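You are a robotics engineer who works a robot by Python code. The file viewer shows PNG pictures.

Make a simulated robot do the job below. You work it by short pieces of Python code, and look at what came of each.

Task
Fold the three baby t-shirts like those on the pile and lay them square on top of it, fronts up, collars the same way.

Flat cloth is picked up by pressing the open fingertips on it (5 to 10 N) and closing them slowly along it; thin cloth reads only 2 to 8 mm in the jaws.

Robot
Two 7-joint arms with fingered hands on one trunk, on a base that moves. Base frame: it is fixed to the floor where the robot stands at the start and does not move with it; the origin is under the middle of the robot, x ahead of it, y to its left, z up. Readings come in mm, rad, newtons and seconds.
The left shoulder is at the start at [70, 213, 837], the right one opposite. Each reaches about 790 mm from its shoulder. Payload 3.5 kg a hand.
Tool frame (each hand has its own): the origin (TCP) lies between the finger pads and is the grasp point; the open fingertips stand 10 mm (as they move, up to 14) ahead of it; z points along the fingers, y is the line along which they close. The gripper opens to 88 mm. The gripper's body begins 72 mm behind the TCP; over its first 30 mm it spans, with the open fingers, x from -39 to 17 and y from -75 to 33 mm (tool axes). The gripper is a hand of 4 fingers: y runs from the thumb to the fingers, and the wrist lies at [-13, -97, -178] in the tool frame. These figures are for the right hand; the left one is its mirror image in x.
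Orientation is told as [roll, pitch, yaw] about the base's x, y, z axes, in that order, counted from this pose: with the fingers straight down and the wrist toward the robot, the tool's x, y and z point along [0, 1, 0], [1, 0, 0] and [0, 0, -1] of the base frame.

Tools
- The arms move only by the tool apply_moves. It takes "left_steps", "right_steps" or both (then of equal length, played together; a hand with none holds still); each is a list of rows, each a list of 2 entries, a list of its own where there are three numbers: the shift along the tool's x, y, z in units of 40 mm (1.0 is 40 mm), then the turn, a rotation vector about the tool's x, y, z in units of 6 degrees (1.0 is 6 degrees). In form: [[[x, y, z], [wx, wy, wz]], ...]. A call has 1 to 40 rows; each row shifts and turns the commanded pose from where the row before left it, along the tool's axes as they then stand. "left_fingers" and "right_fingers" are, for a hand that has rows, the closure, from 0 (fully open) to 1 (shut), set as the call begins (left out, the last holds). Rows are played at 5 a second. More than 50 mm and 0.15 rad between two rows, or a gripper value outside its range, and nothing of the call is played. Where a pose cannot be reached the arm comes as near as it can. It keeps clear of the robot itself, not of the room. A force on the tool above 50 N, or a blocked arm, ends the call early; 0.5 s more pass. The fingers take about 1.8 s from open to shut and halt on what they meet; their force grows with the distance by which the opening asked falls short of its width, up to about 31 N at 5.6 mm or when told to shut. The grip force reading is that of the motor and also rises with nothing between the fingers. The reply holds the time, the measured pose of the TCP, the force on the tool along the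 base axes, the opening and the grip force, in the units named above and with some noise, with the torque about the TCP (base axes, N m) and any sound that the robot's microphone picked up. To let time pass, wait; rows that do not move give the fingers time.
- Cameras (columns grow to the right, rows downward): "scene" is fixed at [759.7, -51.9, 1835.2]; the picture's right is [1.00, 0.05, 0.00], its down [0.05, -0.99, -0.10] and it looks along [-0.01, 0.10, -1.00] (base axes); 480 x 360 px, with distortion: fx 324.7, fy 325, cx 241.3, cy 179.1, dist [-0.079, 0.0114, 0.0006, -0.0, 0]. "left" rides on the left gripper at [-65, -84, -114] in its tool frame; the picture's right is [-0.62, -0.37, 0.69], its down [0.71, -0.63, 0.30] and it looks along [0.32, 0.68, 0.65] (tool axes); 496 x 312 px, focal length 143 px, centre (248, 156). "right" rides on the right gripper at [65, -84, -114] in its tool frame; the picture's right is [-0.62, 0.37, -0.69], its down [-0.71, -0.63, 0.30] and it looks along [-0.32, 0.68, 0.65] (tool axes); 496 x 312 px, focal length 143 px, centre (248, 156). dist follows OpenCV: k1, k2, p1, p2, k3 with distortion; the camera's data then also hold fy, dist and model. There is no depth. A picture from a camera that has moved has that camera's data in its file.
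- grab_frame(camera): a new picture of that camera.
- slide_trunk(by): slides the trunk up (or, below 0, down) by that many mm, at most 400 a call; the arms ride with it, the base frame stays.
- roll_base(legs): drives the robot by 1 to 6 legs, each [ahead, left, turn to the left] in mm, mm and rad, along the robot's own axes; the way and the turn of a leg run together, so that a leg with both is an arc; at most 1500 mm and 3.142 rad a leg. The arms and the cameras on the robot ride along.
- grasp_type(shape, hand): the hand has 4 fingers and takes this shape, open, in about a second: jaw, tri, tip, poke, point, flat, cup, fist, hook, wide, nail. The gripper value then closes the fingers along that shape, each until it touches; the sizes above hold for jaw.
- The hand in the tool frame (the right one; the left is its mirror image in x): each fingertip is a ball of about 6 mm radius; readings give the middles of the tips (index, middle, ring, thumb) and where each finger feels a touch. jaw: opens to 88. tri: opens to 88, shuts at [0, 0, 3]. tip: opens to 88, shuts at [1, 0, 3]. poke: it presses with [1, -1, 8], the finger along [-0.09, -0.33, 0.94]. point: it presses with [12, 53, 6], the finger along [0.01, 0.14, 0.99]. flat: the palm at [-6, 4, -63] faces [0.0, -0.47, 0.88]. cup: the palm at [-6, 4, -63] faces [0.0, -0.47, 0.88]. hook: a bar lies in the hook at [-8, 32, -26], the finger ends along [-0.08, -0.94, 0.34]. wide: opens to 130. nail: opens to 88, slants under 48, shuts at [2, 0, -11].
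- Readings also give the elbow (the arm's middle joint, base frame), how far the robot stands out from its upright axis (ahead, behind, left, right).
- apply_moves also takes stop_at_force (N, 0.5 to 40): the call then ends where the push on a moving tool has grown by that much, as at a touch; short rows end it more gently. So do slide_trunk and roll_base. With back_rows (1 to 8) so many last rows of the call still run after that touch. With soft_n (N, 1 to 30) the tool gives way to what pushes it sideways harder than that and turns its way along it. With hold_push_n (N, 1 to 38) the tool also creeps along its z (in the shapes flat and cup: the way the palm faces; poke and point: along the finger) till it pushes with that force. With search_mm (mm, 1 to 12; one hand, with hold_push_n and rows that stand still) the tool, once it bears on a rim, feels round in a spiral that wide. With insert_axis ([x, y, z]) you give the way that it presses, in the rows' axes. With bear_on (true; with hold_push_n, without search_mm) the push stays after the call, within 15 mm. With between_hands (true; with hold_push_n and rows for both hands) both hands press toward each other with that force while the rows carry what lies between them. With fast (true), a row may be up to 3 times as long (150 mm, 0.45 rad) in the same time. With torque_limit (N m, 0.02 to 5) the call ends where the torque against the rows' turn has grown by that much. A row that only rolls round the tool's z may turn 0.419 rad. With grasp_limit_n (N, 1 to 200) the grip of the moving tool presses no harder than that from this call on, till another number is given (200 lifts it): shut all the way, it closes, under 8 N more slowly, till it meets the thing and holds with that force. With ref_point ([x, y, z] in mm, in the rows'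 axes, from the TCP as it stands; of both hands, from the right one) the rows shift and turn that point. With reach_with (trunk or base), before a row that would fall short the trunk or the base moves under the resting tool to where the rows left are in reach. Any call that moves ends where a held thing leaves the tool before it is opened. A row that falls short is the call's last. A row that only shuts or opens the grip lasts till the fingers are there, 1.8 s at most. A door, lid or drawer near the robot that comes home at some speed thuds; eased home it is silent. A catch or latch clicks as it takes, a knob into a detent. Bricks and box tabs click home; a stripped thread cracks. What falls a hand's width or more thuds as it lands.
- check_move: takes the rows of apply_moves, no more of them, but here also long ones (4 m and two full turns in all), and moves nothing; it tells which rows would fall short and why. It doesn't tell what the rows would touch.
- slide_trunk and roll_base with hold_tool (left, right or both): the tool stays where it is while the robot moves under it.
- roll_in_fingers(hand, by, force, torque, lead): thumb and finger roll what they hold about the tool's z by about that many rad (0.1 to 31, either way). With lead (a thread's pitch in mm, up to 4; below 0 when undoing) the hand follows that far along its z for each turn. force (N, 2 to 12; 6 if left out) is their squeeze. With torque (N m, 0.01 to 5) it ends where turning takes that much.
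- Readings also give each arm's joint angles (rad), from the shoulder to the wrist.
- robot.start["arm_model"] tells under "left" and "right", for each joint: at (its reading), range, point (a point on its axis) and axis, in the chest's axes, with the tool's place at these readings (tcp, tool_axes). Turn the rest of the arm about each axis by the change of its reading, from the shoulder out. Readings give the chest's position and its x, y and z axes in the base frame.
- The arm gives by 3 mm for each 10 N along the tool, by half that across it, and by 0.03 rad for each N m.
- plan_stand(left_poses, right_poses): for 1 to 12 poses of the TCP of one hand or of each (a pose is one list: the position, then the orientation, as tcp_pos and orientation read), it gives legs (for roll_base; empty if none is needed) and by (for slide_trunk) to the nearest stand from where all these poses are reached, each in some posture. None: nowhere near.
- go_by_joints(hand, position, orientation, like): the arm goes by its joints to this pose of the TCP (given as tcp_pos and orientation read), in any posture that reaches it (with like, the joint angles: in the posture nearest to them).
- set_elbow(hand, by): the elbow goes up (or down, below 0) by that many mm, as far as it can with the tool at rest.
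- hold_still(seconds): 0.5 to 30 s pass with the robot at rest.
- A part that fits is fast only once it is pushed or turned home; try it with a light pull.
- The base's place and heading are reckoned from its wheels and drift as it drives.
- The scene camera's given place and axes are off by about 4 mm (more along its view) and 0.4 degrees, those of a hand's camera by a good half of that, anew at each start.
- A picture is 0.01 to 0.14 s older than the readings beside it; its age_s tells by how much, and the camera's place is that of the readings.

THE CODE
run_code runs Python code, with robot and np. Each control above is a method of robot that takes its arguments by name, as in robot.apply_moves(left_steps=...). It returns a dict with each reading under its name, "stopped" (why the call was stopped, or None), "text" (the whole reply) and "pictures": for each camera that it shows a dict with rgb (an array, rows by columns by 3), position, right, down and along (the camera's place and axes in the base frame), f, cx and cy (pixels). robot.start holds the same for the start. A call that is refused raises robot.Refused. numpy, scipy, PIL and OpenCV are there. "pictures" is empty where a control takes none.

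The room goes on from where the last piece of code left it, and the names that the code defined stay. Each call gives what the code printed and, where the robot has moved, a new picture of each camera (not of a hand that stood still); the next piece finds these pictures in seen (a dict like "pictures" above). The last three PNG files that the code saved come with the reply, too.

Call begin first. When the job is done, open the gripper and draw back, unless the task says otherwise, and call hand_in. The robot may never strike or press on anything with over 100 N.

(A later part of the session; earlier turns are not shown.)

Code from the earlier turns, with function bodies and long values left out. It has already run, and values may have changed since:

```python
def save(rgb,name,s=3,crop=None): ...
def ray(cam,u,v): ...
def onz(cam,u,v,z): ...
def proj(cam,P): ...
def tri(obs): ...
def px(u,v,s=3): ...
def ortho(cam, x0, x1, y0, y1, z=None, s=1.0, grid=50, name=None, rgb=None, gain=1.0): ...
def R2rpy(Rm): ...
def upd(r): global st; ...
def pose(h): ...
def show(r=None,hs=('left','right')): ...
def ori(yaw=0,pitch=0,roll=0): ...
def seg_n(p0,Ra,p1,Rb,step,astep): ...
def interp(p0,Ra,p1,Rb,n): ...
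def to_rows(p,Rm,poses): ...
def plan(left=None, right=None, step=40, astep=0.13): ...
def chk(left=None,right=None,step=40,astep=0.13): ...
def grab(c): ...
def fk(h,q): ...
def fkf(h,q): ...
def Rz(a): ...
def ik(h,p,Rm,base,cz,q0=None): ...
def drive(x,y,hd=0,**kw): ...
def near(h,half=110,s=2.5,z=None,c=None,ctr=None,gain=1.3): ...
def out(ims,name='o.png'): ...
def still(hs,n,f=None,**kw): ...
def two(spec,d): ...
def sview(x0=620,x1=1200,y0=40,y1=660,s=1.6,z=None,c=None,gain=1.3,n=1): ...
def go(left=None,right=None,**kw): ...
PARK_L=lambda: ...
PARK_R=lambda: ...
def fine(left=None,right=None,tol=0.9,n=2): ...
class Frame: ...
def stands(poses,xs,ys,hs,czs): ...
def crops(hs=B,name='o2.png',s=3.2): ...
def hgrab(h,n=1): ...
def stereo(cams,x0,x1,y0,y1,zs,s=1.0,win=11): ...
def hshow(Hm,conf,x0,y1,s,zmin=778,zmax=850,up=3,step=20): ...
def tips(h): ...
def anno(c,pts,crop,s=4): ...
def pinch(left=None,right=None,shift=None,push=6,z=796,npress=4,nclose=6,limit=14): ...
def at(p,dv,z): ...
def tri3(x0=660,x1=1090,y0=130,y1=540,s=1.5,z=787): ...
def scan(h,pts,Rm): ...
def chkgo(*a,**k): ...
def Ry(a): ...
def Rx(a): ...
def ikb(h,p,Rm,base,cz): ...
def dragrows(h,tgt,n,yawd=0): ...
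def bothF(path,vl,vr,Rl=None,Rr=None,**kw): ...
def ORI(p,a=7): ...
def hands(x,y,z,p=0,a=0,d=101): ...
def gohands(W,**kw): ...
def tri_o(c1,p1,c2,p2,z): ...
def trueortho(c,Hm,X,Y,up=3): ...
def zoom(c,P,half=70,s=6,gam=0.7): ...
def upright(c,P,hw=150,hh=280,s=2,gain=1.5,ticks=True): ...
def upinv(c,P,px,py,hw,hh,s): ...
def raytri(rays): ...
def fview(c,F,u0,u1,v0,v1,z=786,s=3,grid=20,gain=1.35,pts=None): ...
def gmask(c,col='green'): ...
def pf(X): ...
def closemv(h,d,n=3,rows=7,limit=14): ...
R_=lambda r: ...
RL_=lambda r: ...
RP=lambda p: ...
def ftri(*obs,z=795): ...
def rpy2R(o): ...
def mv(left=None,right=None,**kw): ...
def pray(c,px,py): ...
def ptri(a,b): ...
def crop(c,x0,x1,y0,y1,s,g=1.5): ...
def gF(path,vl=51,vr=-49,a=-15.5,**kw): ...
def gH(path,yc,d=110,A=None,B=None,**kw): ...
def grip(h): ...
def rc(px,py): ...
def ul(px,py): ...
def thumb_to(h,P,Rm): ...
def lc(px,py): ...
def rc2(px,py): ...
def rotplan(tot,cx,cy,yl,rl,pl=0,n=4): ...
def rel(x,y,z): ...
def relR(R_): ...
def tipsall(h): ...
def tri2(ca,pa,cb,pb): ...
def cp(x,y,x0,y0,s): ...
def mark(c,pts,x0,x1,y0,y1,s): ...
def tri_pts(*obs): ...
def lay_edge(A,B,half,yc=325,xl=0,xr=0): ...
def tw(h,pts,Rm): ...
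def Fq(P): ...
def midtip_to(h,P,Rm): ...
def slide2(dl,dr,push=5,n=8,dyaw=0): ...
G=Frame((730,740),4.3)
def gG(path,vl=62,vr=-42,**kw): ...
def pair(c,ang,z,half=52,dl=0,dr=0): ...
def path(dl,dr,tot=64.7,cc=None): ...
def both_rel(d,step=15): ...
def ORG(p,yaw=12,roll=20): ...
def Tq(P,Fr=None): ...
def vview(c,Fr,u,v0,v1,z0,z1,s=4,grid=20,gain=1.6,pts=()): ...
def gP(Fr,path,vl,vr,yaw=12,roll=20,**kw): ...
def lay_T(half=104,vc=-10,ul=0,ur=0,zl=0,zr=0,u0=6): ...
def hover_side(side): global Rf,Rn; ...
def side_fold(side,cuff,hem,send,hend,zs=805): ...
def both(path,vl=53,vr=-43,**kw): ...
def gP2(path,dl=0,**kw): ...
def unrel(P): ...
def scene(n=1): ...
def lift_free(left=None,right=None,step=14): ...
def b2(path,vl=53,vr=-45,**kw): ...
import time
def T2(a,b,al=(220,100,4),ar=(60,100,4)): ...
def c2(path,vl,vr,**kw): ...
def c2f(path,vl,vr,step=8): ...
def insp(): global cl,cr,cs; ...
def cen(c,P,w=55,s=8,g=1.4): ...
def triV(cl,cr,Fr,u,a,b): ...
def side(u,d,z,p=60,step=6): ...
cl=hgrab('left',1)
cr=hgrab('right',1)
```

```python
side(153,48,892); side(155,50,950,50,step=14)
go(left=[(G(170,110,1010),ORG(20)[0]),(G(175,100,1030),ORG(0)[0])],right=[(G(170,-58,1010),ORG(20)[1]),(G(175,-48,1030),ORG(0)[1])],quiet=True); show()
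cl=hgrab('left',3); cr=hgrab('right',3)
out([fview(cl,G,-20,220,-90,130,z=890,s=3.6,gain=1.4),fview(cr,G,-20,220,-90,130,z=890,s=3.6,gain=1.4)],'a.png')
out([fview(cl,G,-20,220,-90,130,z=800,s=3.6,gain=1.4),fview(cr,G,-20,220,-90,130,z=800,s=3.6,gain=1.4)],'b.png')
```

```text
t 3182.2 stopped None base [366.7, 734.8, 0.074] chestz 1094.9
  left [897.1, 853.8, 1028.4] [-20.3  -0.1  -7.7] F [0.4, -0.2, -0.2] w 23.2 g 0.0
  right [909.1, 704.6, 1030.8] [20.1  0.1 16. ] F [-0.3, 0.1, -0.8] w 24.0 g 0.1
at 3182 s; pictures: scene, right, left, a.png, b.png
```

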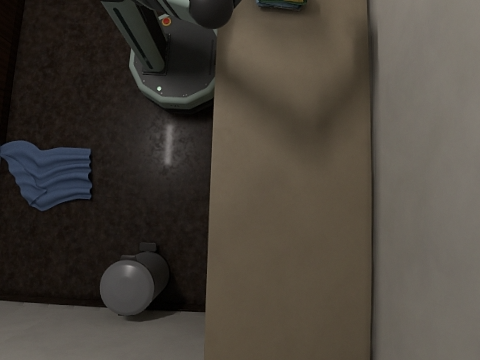

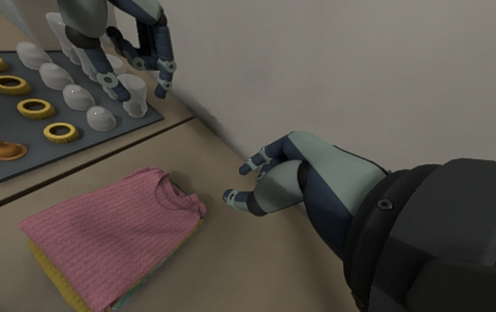

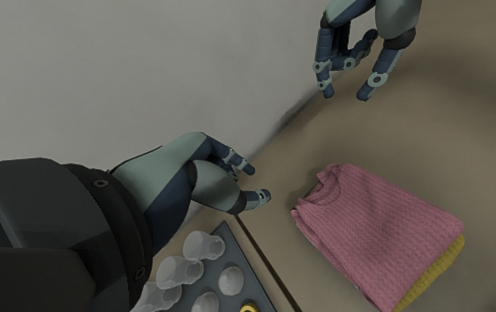

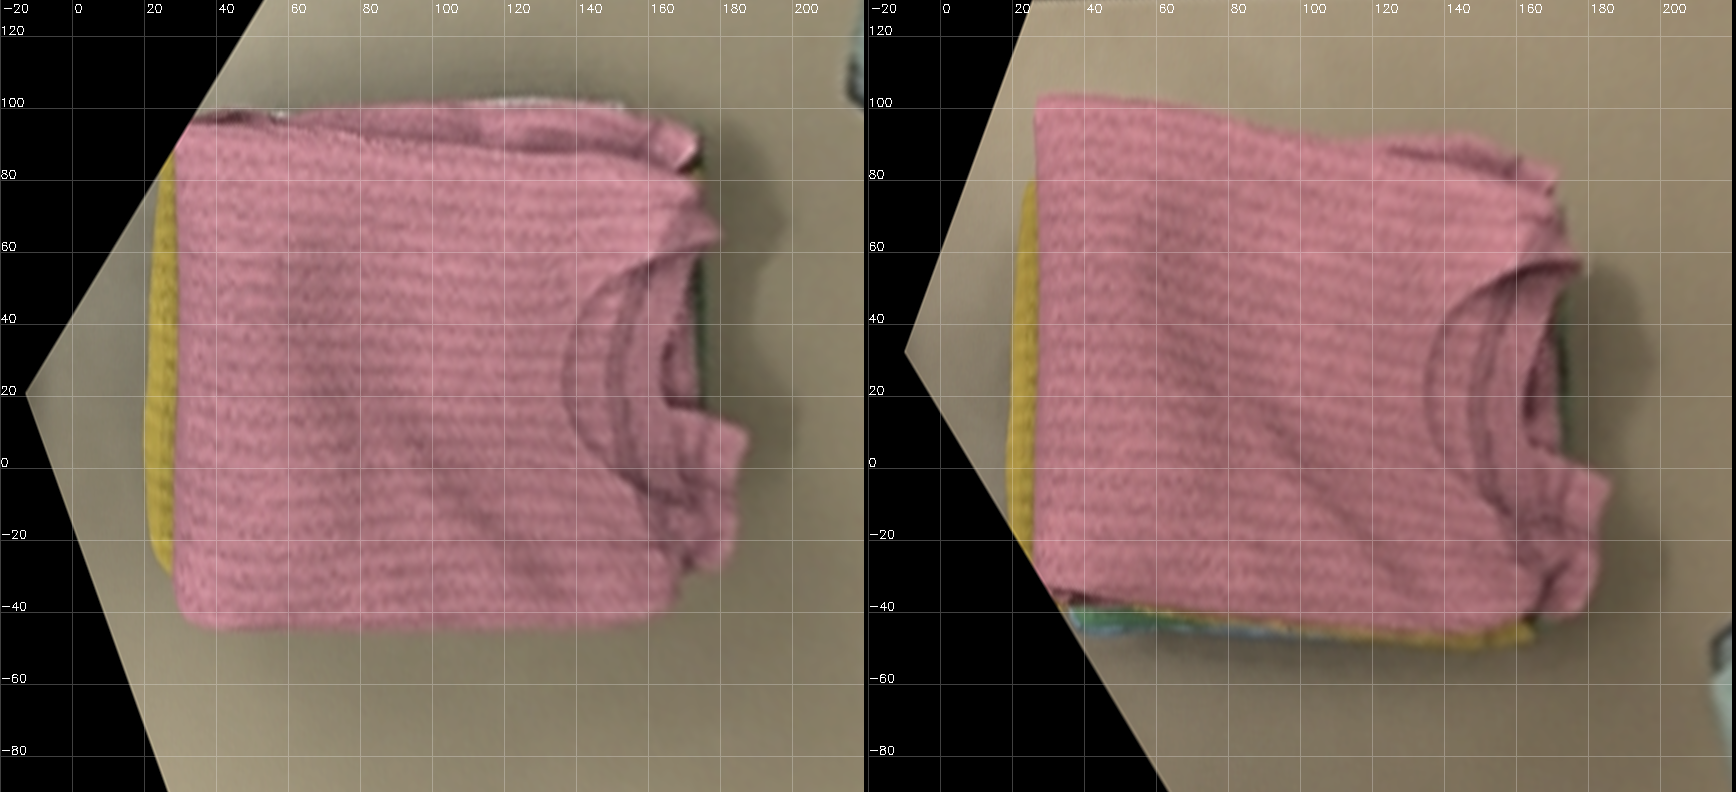

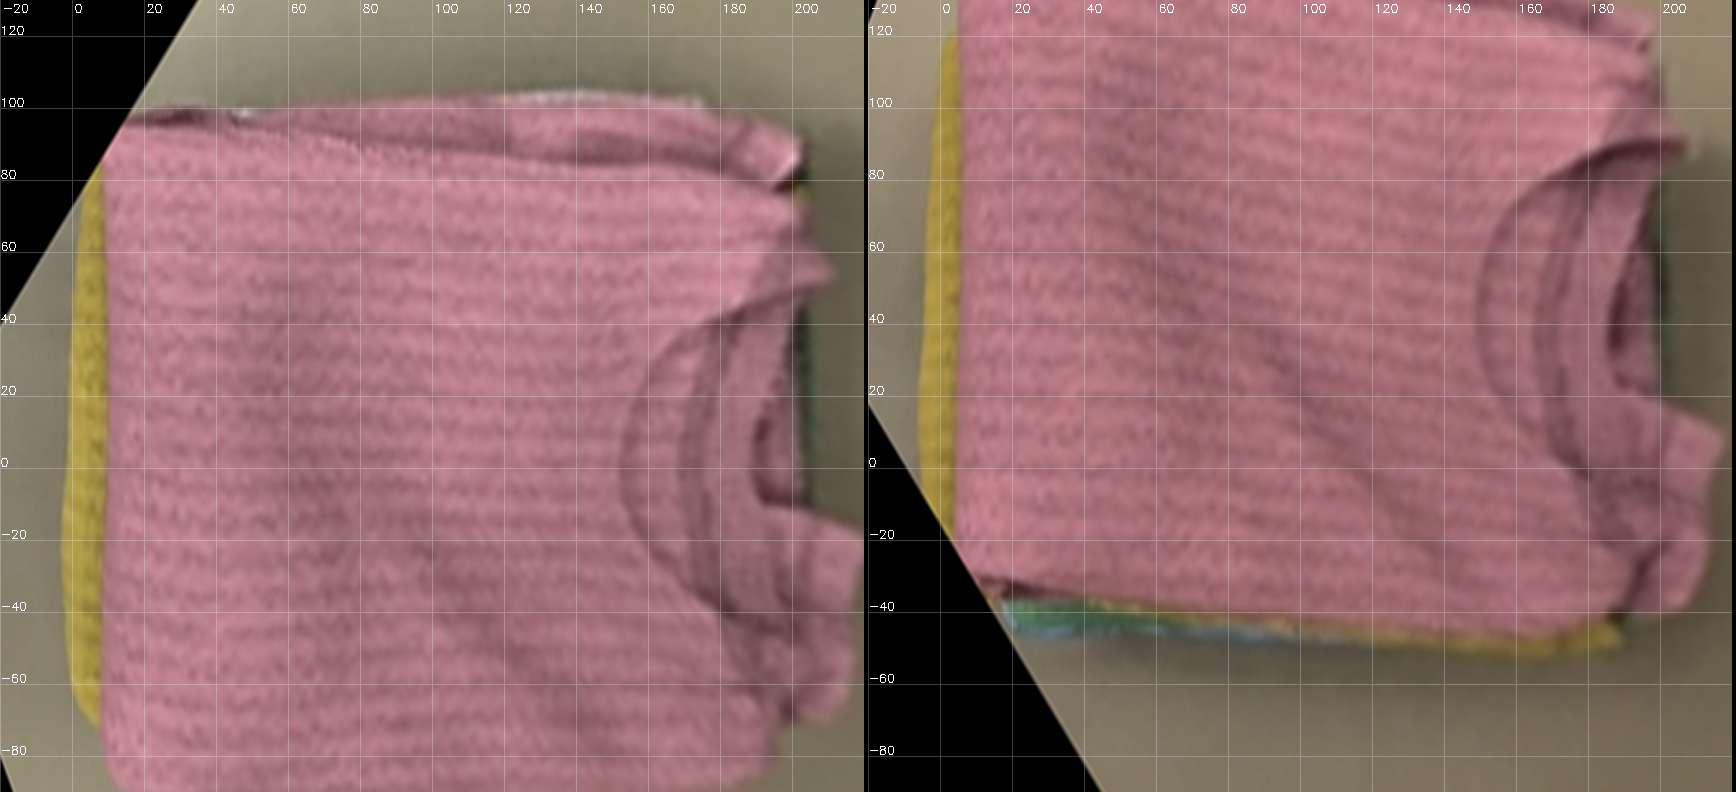

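```python
upd(robot.slide_trunk(by=70))
upd(robot.roll_base(legs=[[-130,0,0]])); show()
go(left=[(G(0,100,1040),ORG(-20)[0]),(G(-40,100,960),ORG(-45)[0])],right=[(G(0,-48,1040),ORG(-20)[1]),(G(-40,-48,960),ORG(-45)[1])],quiet=True); show()
cl=hgrab('left',3); cr=hgrab('right',3)
out([vview(cl,G,20,-80,130,760,940,s=4.2,gain=1.5),vview(cr,G,20,-80,130,760,940,s=4.2,gain=1.5)],'a.png')
go(right=[(G(60,-150,960),ORG(-20)[1]),(G(130,-170,900),Rz(4.3)@ori(12,0,45))],quiet=True); show()
cr2=hgrab('right',3)
GS=Frame(tuple(G(0,-45,0)[:2]),94.3)
out([vview(cr2,GS,0,-210,20,760,940,s=4.2,gain=1.5)],'b.png')
```

```text
t 3185.3 stopped None base [227.5, 726.1, 0.073] chestz 1164.6
  left [761.3, 843.3, 1102.0] [-20.2  -0.3  -7.8] F [0.4, -0.3, -0.4] w 23.2 g 0.0
  right [775.0, 694.7, 1102.8] [19.9 -0.1 16. ] F [-0.4, -1.4, 0.0] w 24.0 g 0.0
t 3188.2 stopped None base [227.4, 726.1, 0.073] chestz 1161.2
  left [687.1, 835.9, 959.5] [ -8.4 -43.5 -12.3] F [-0.1, 0.1, 0.2] w 23.1 g 0.1
  right [695.5, 690.1, 958.6] [  8.3 -43.3  21.2] F [0.3, -0.7, 0.2] w 23.9 g 0.0
t 3190.7 stopped None base [227.4, 726.1, 0.073] chestz 1163.9
  left [685.6, 835.8, 960.9] [ -8.4 -43.5 -12.3] F [1.1, -0.1, 0.7] w 23.1 g 0.0
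  right [873.2, 580.1, 901.5] [45.3 -0.3 16.4] F [0.7, -0.4, 0.1] w 23.9 g 0.0
at 3191 s; pictures: scene, right, left, a.png, b.png
```

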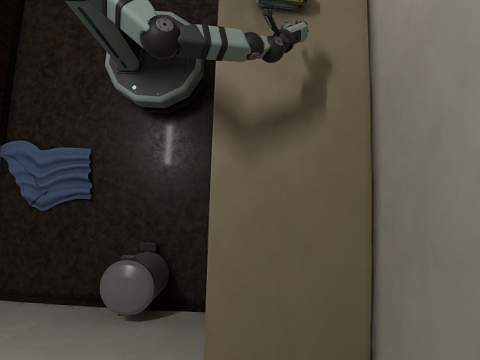

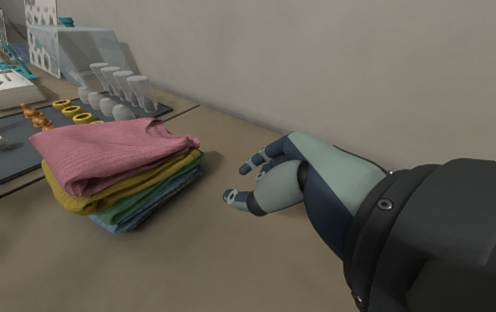

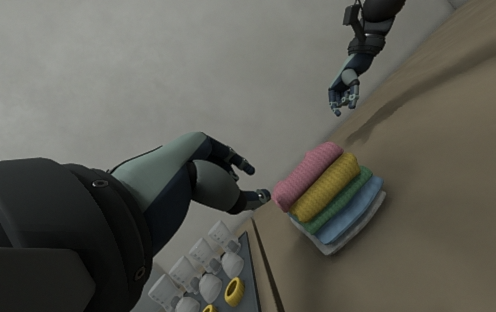

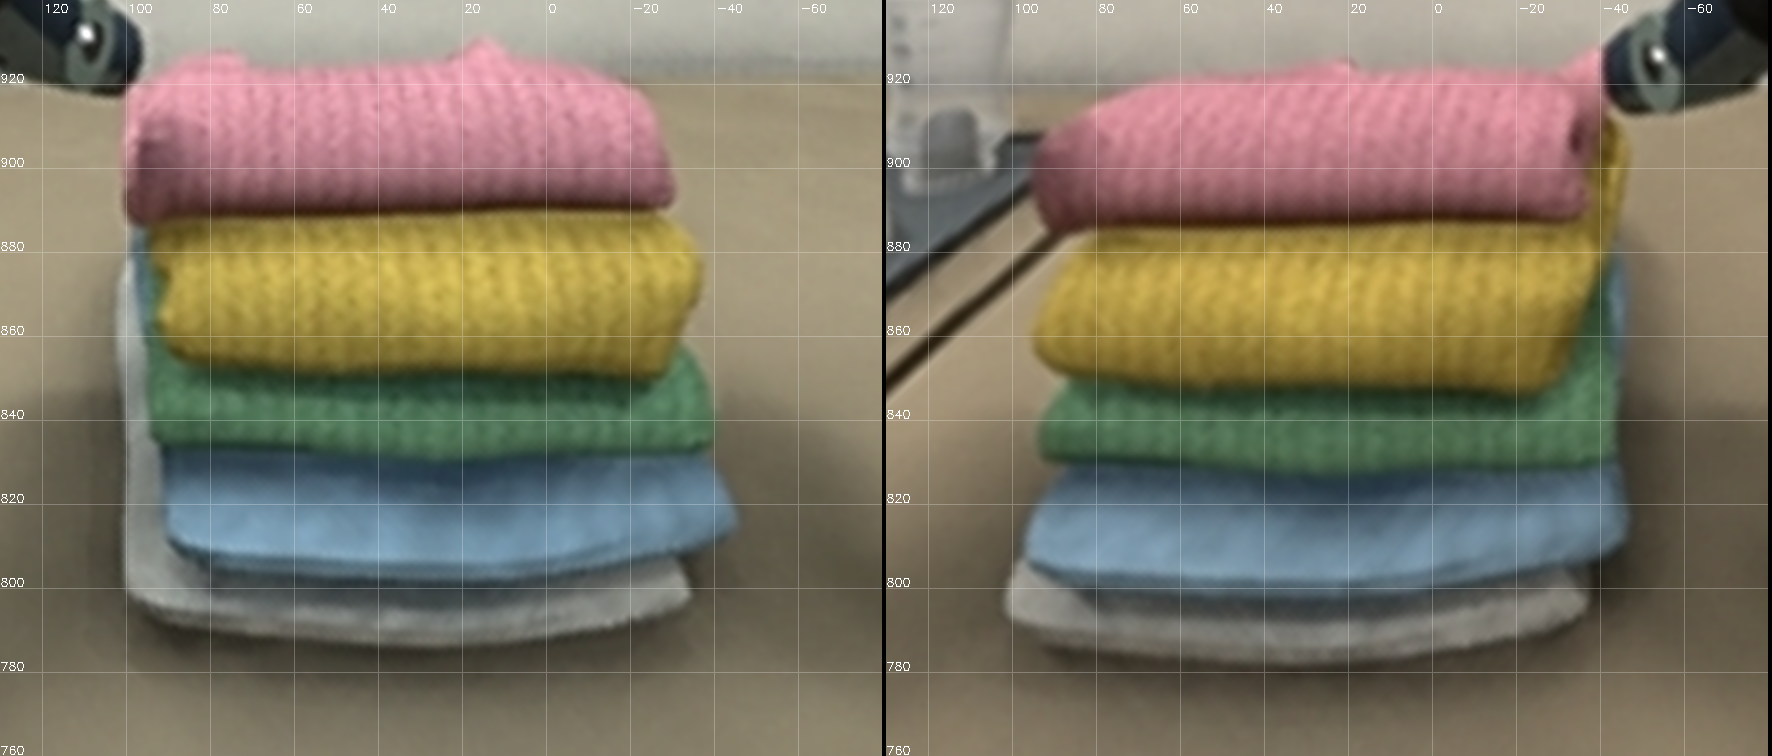

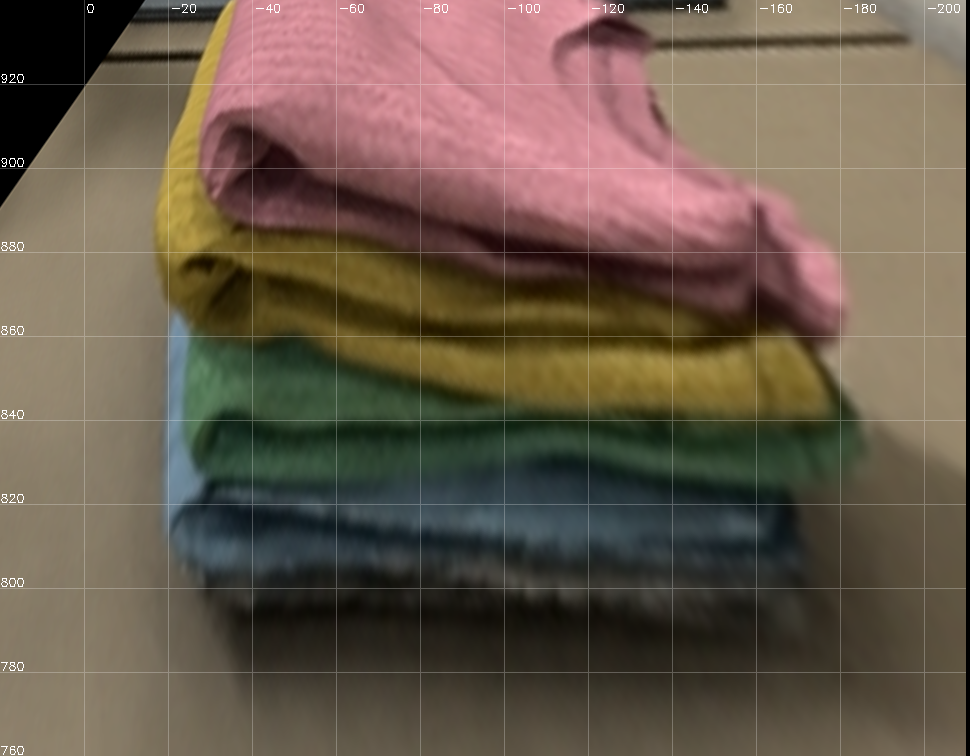

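```python
a0=hgrab('right',2)
upd(robot.hold_still(seconds=6))
a1=hgrab('right',2)
out([vview(a0,GS,0,-210,20,760,950,s=4,gain=1.5),vview(a1,GS,0,-210,20,760,950,s=4,gain=1.5)],'b.png')
go(right=[(G(60,-170,980),ORG(-20)[1])],quiet=True)
go(left=[(G(-40,130,1080),ORG(-20)[0])],right=[(G(-40,-100,1080),ORG(-20)[1])],lf=0,rf=0,quiet=True)
upd(robot.roll_base(legs=[[-100,0,0]])); show()
cl=hgrab('left',3); cr=hgrab('right',3)
out([cen(cl,G(100,28,860),w=55,s=8),cen(cr,G(100,28,860),w=55,s=8)],'a.png')
print(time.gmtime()[3:6])
```

```text
t 3202.1 stopped None base [127.8, 716.7, 0.072] chestz 1164.6
  left [578.3, 858.9, 1079.9] [-15.5 -19.7  -8.5] F [-0.5, 0.3, 0.6] w 78.0 g 0.0
  right [595.5, 628.2, 1080.2] [ 15.8 -19.3  17. ] F [0.2, 0.2, -0.4] w 79.2 g 0.1
(13, 37, 26)
at 3202 s; pictures: scene, right, left, b.png, a.png
```

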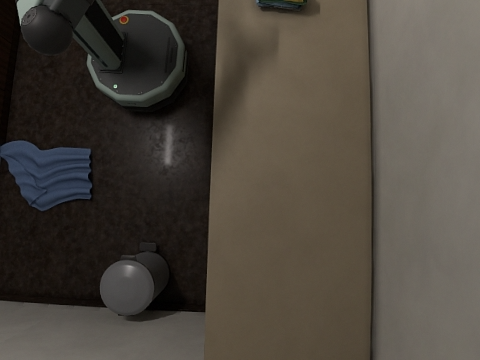

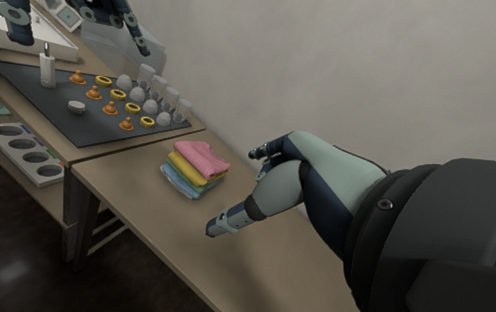

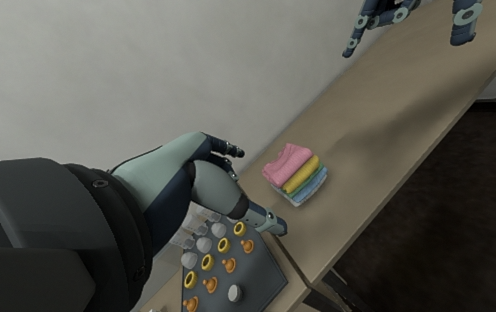

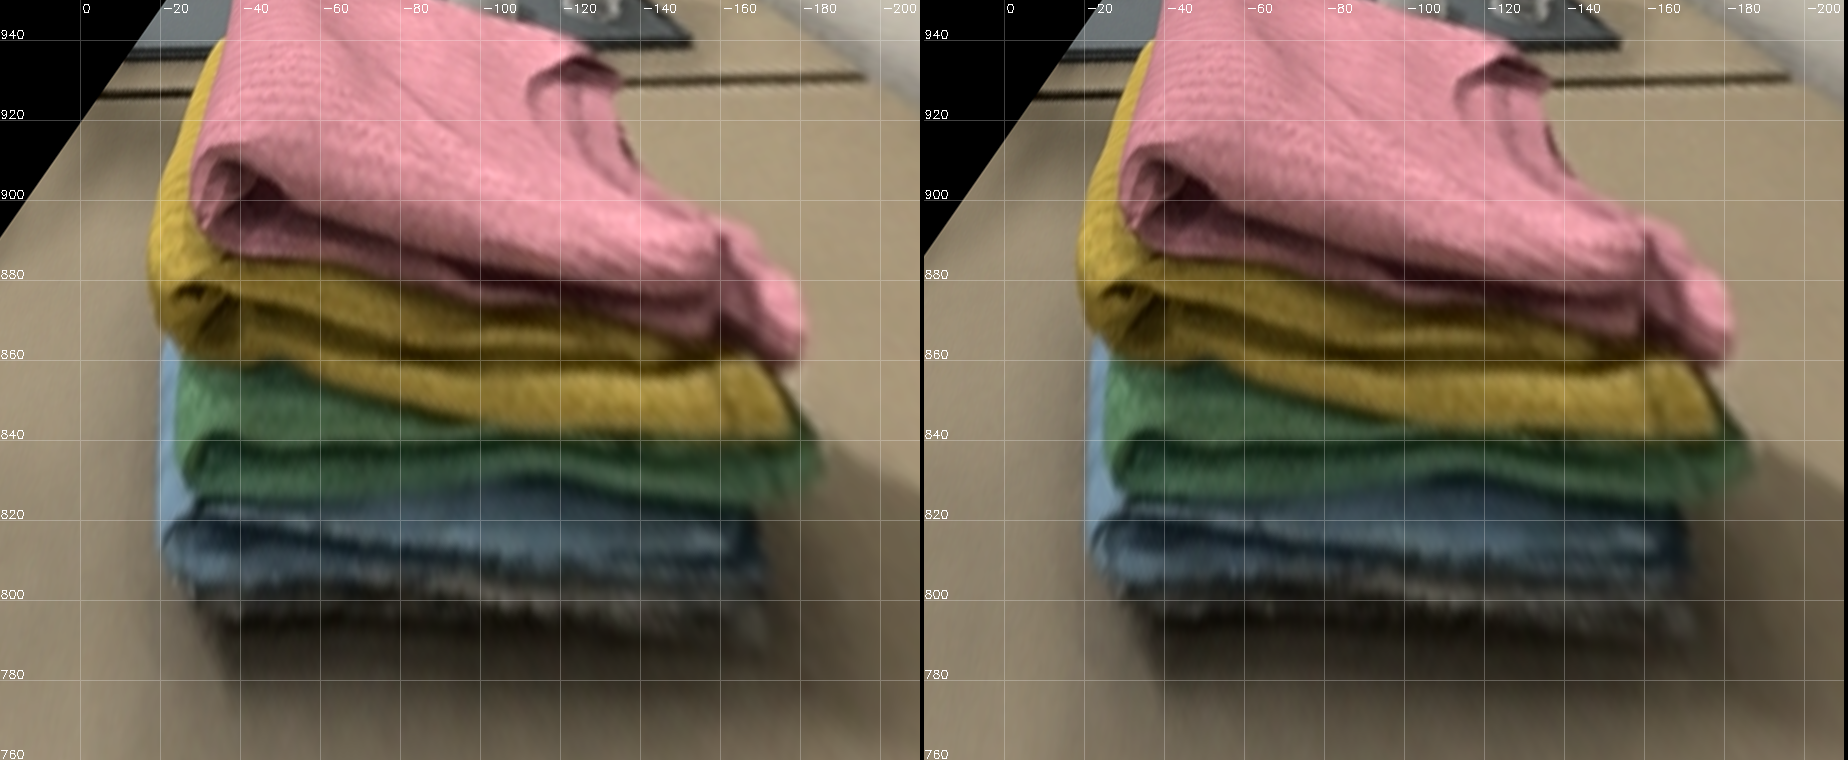

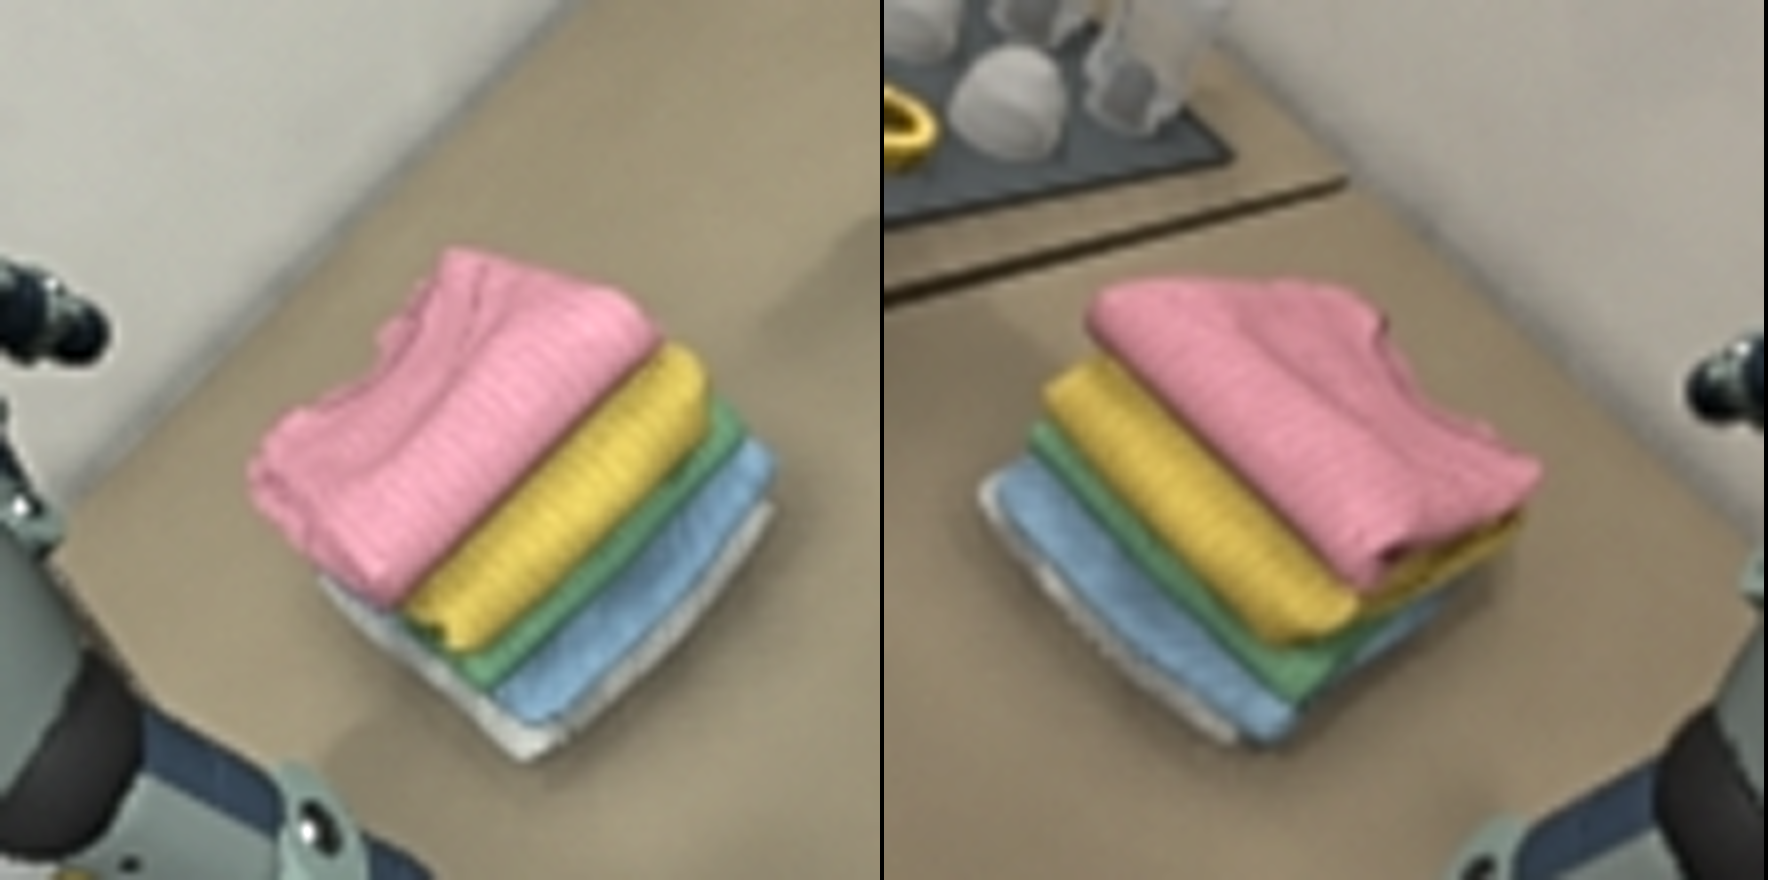

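Request:
hand_in()

```text
Handed in.
```

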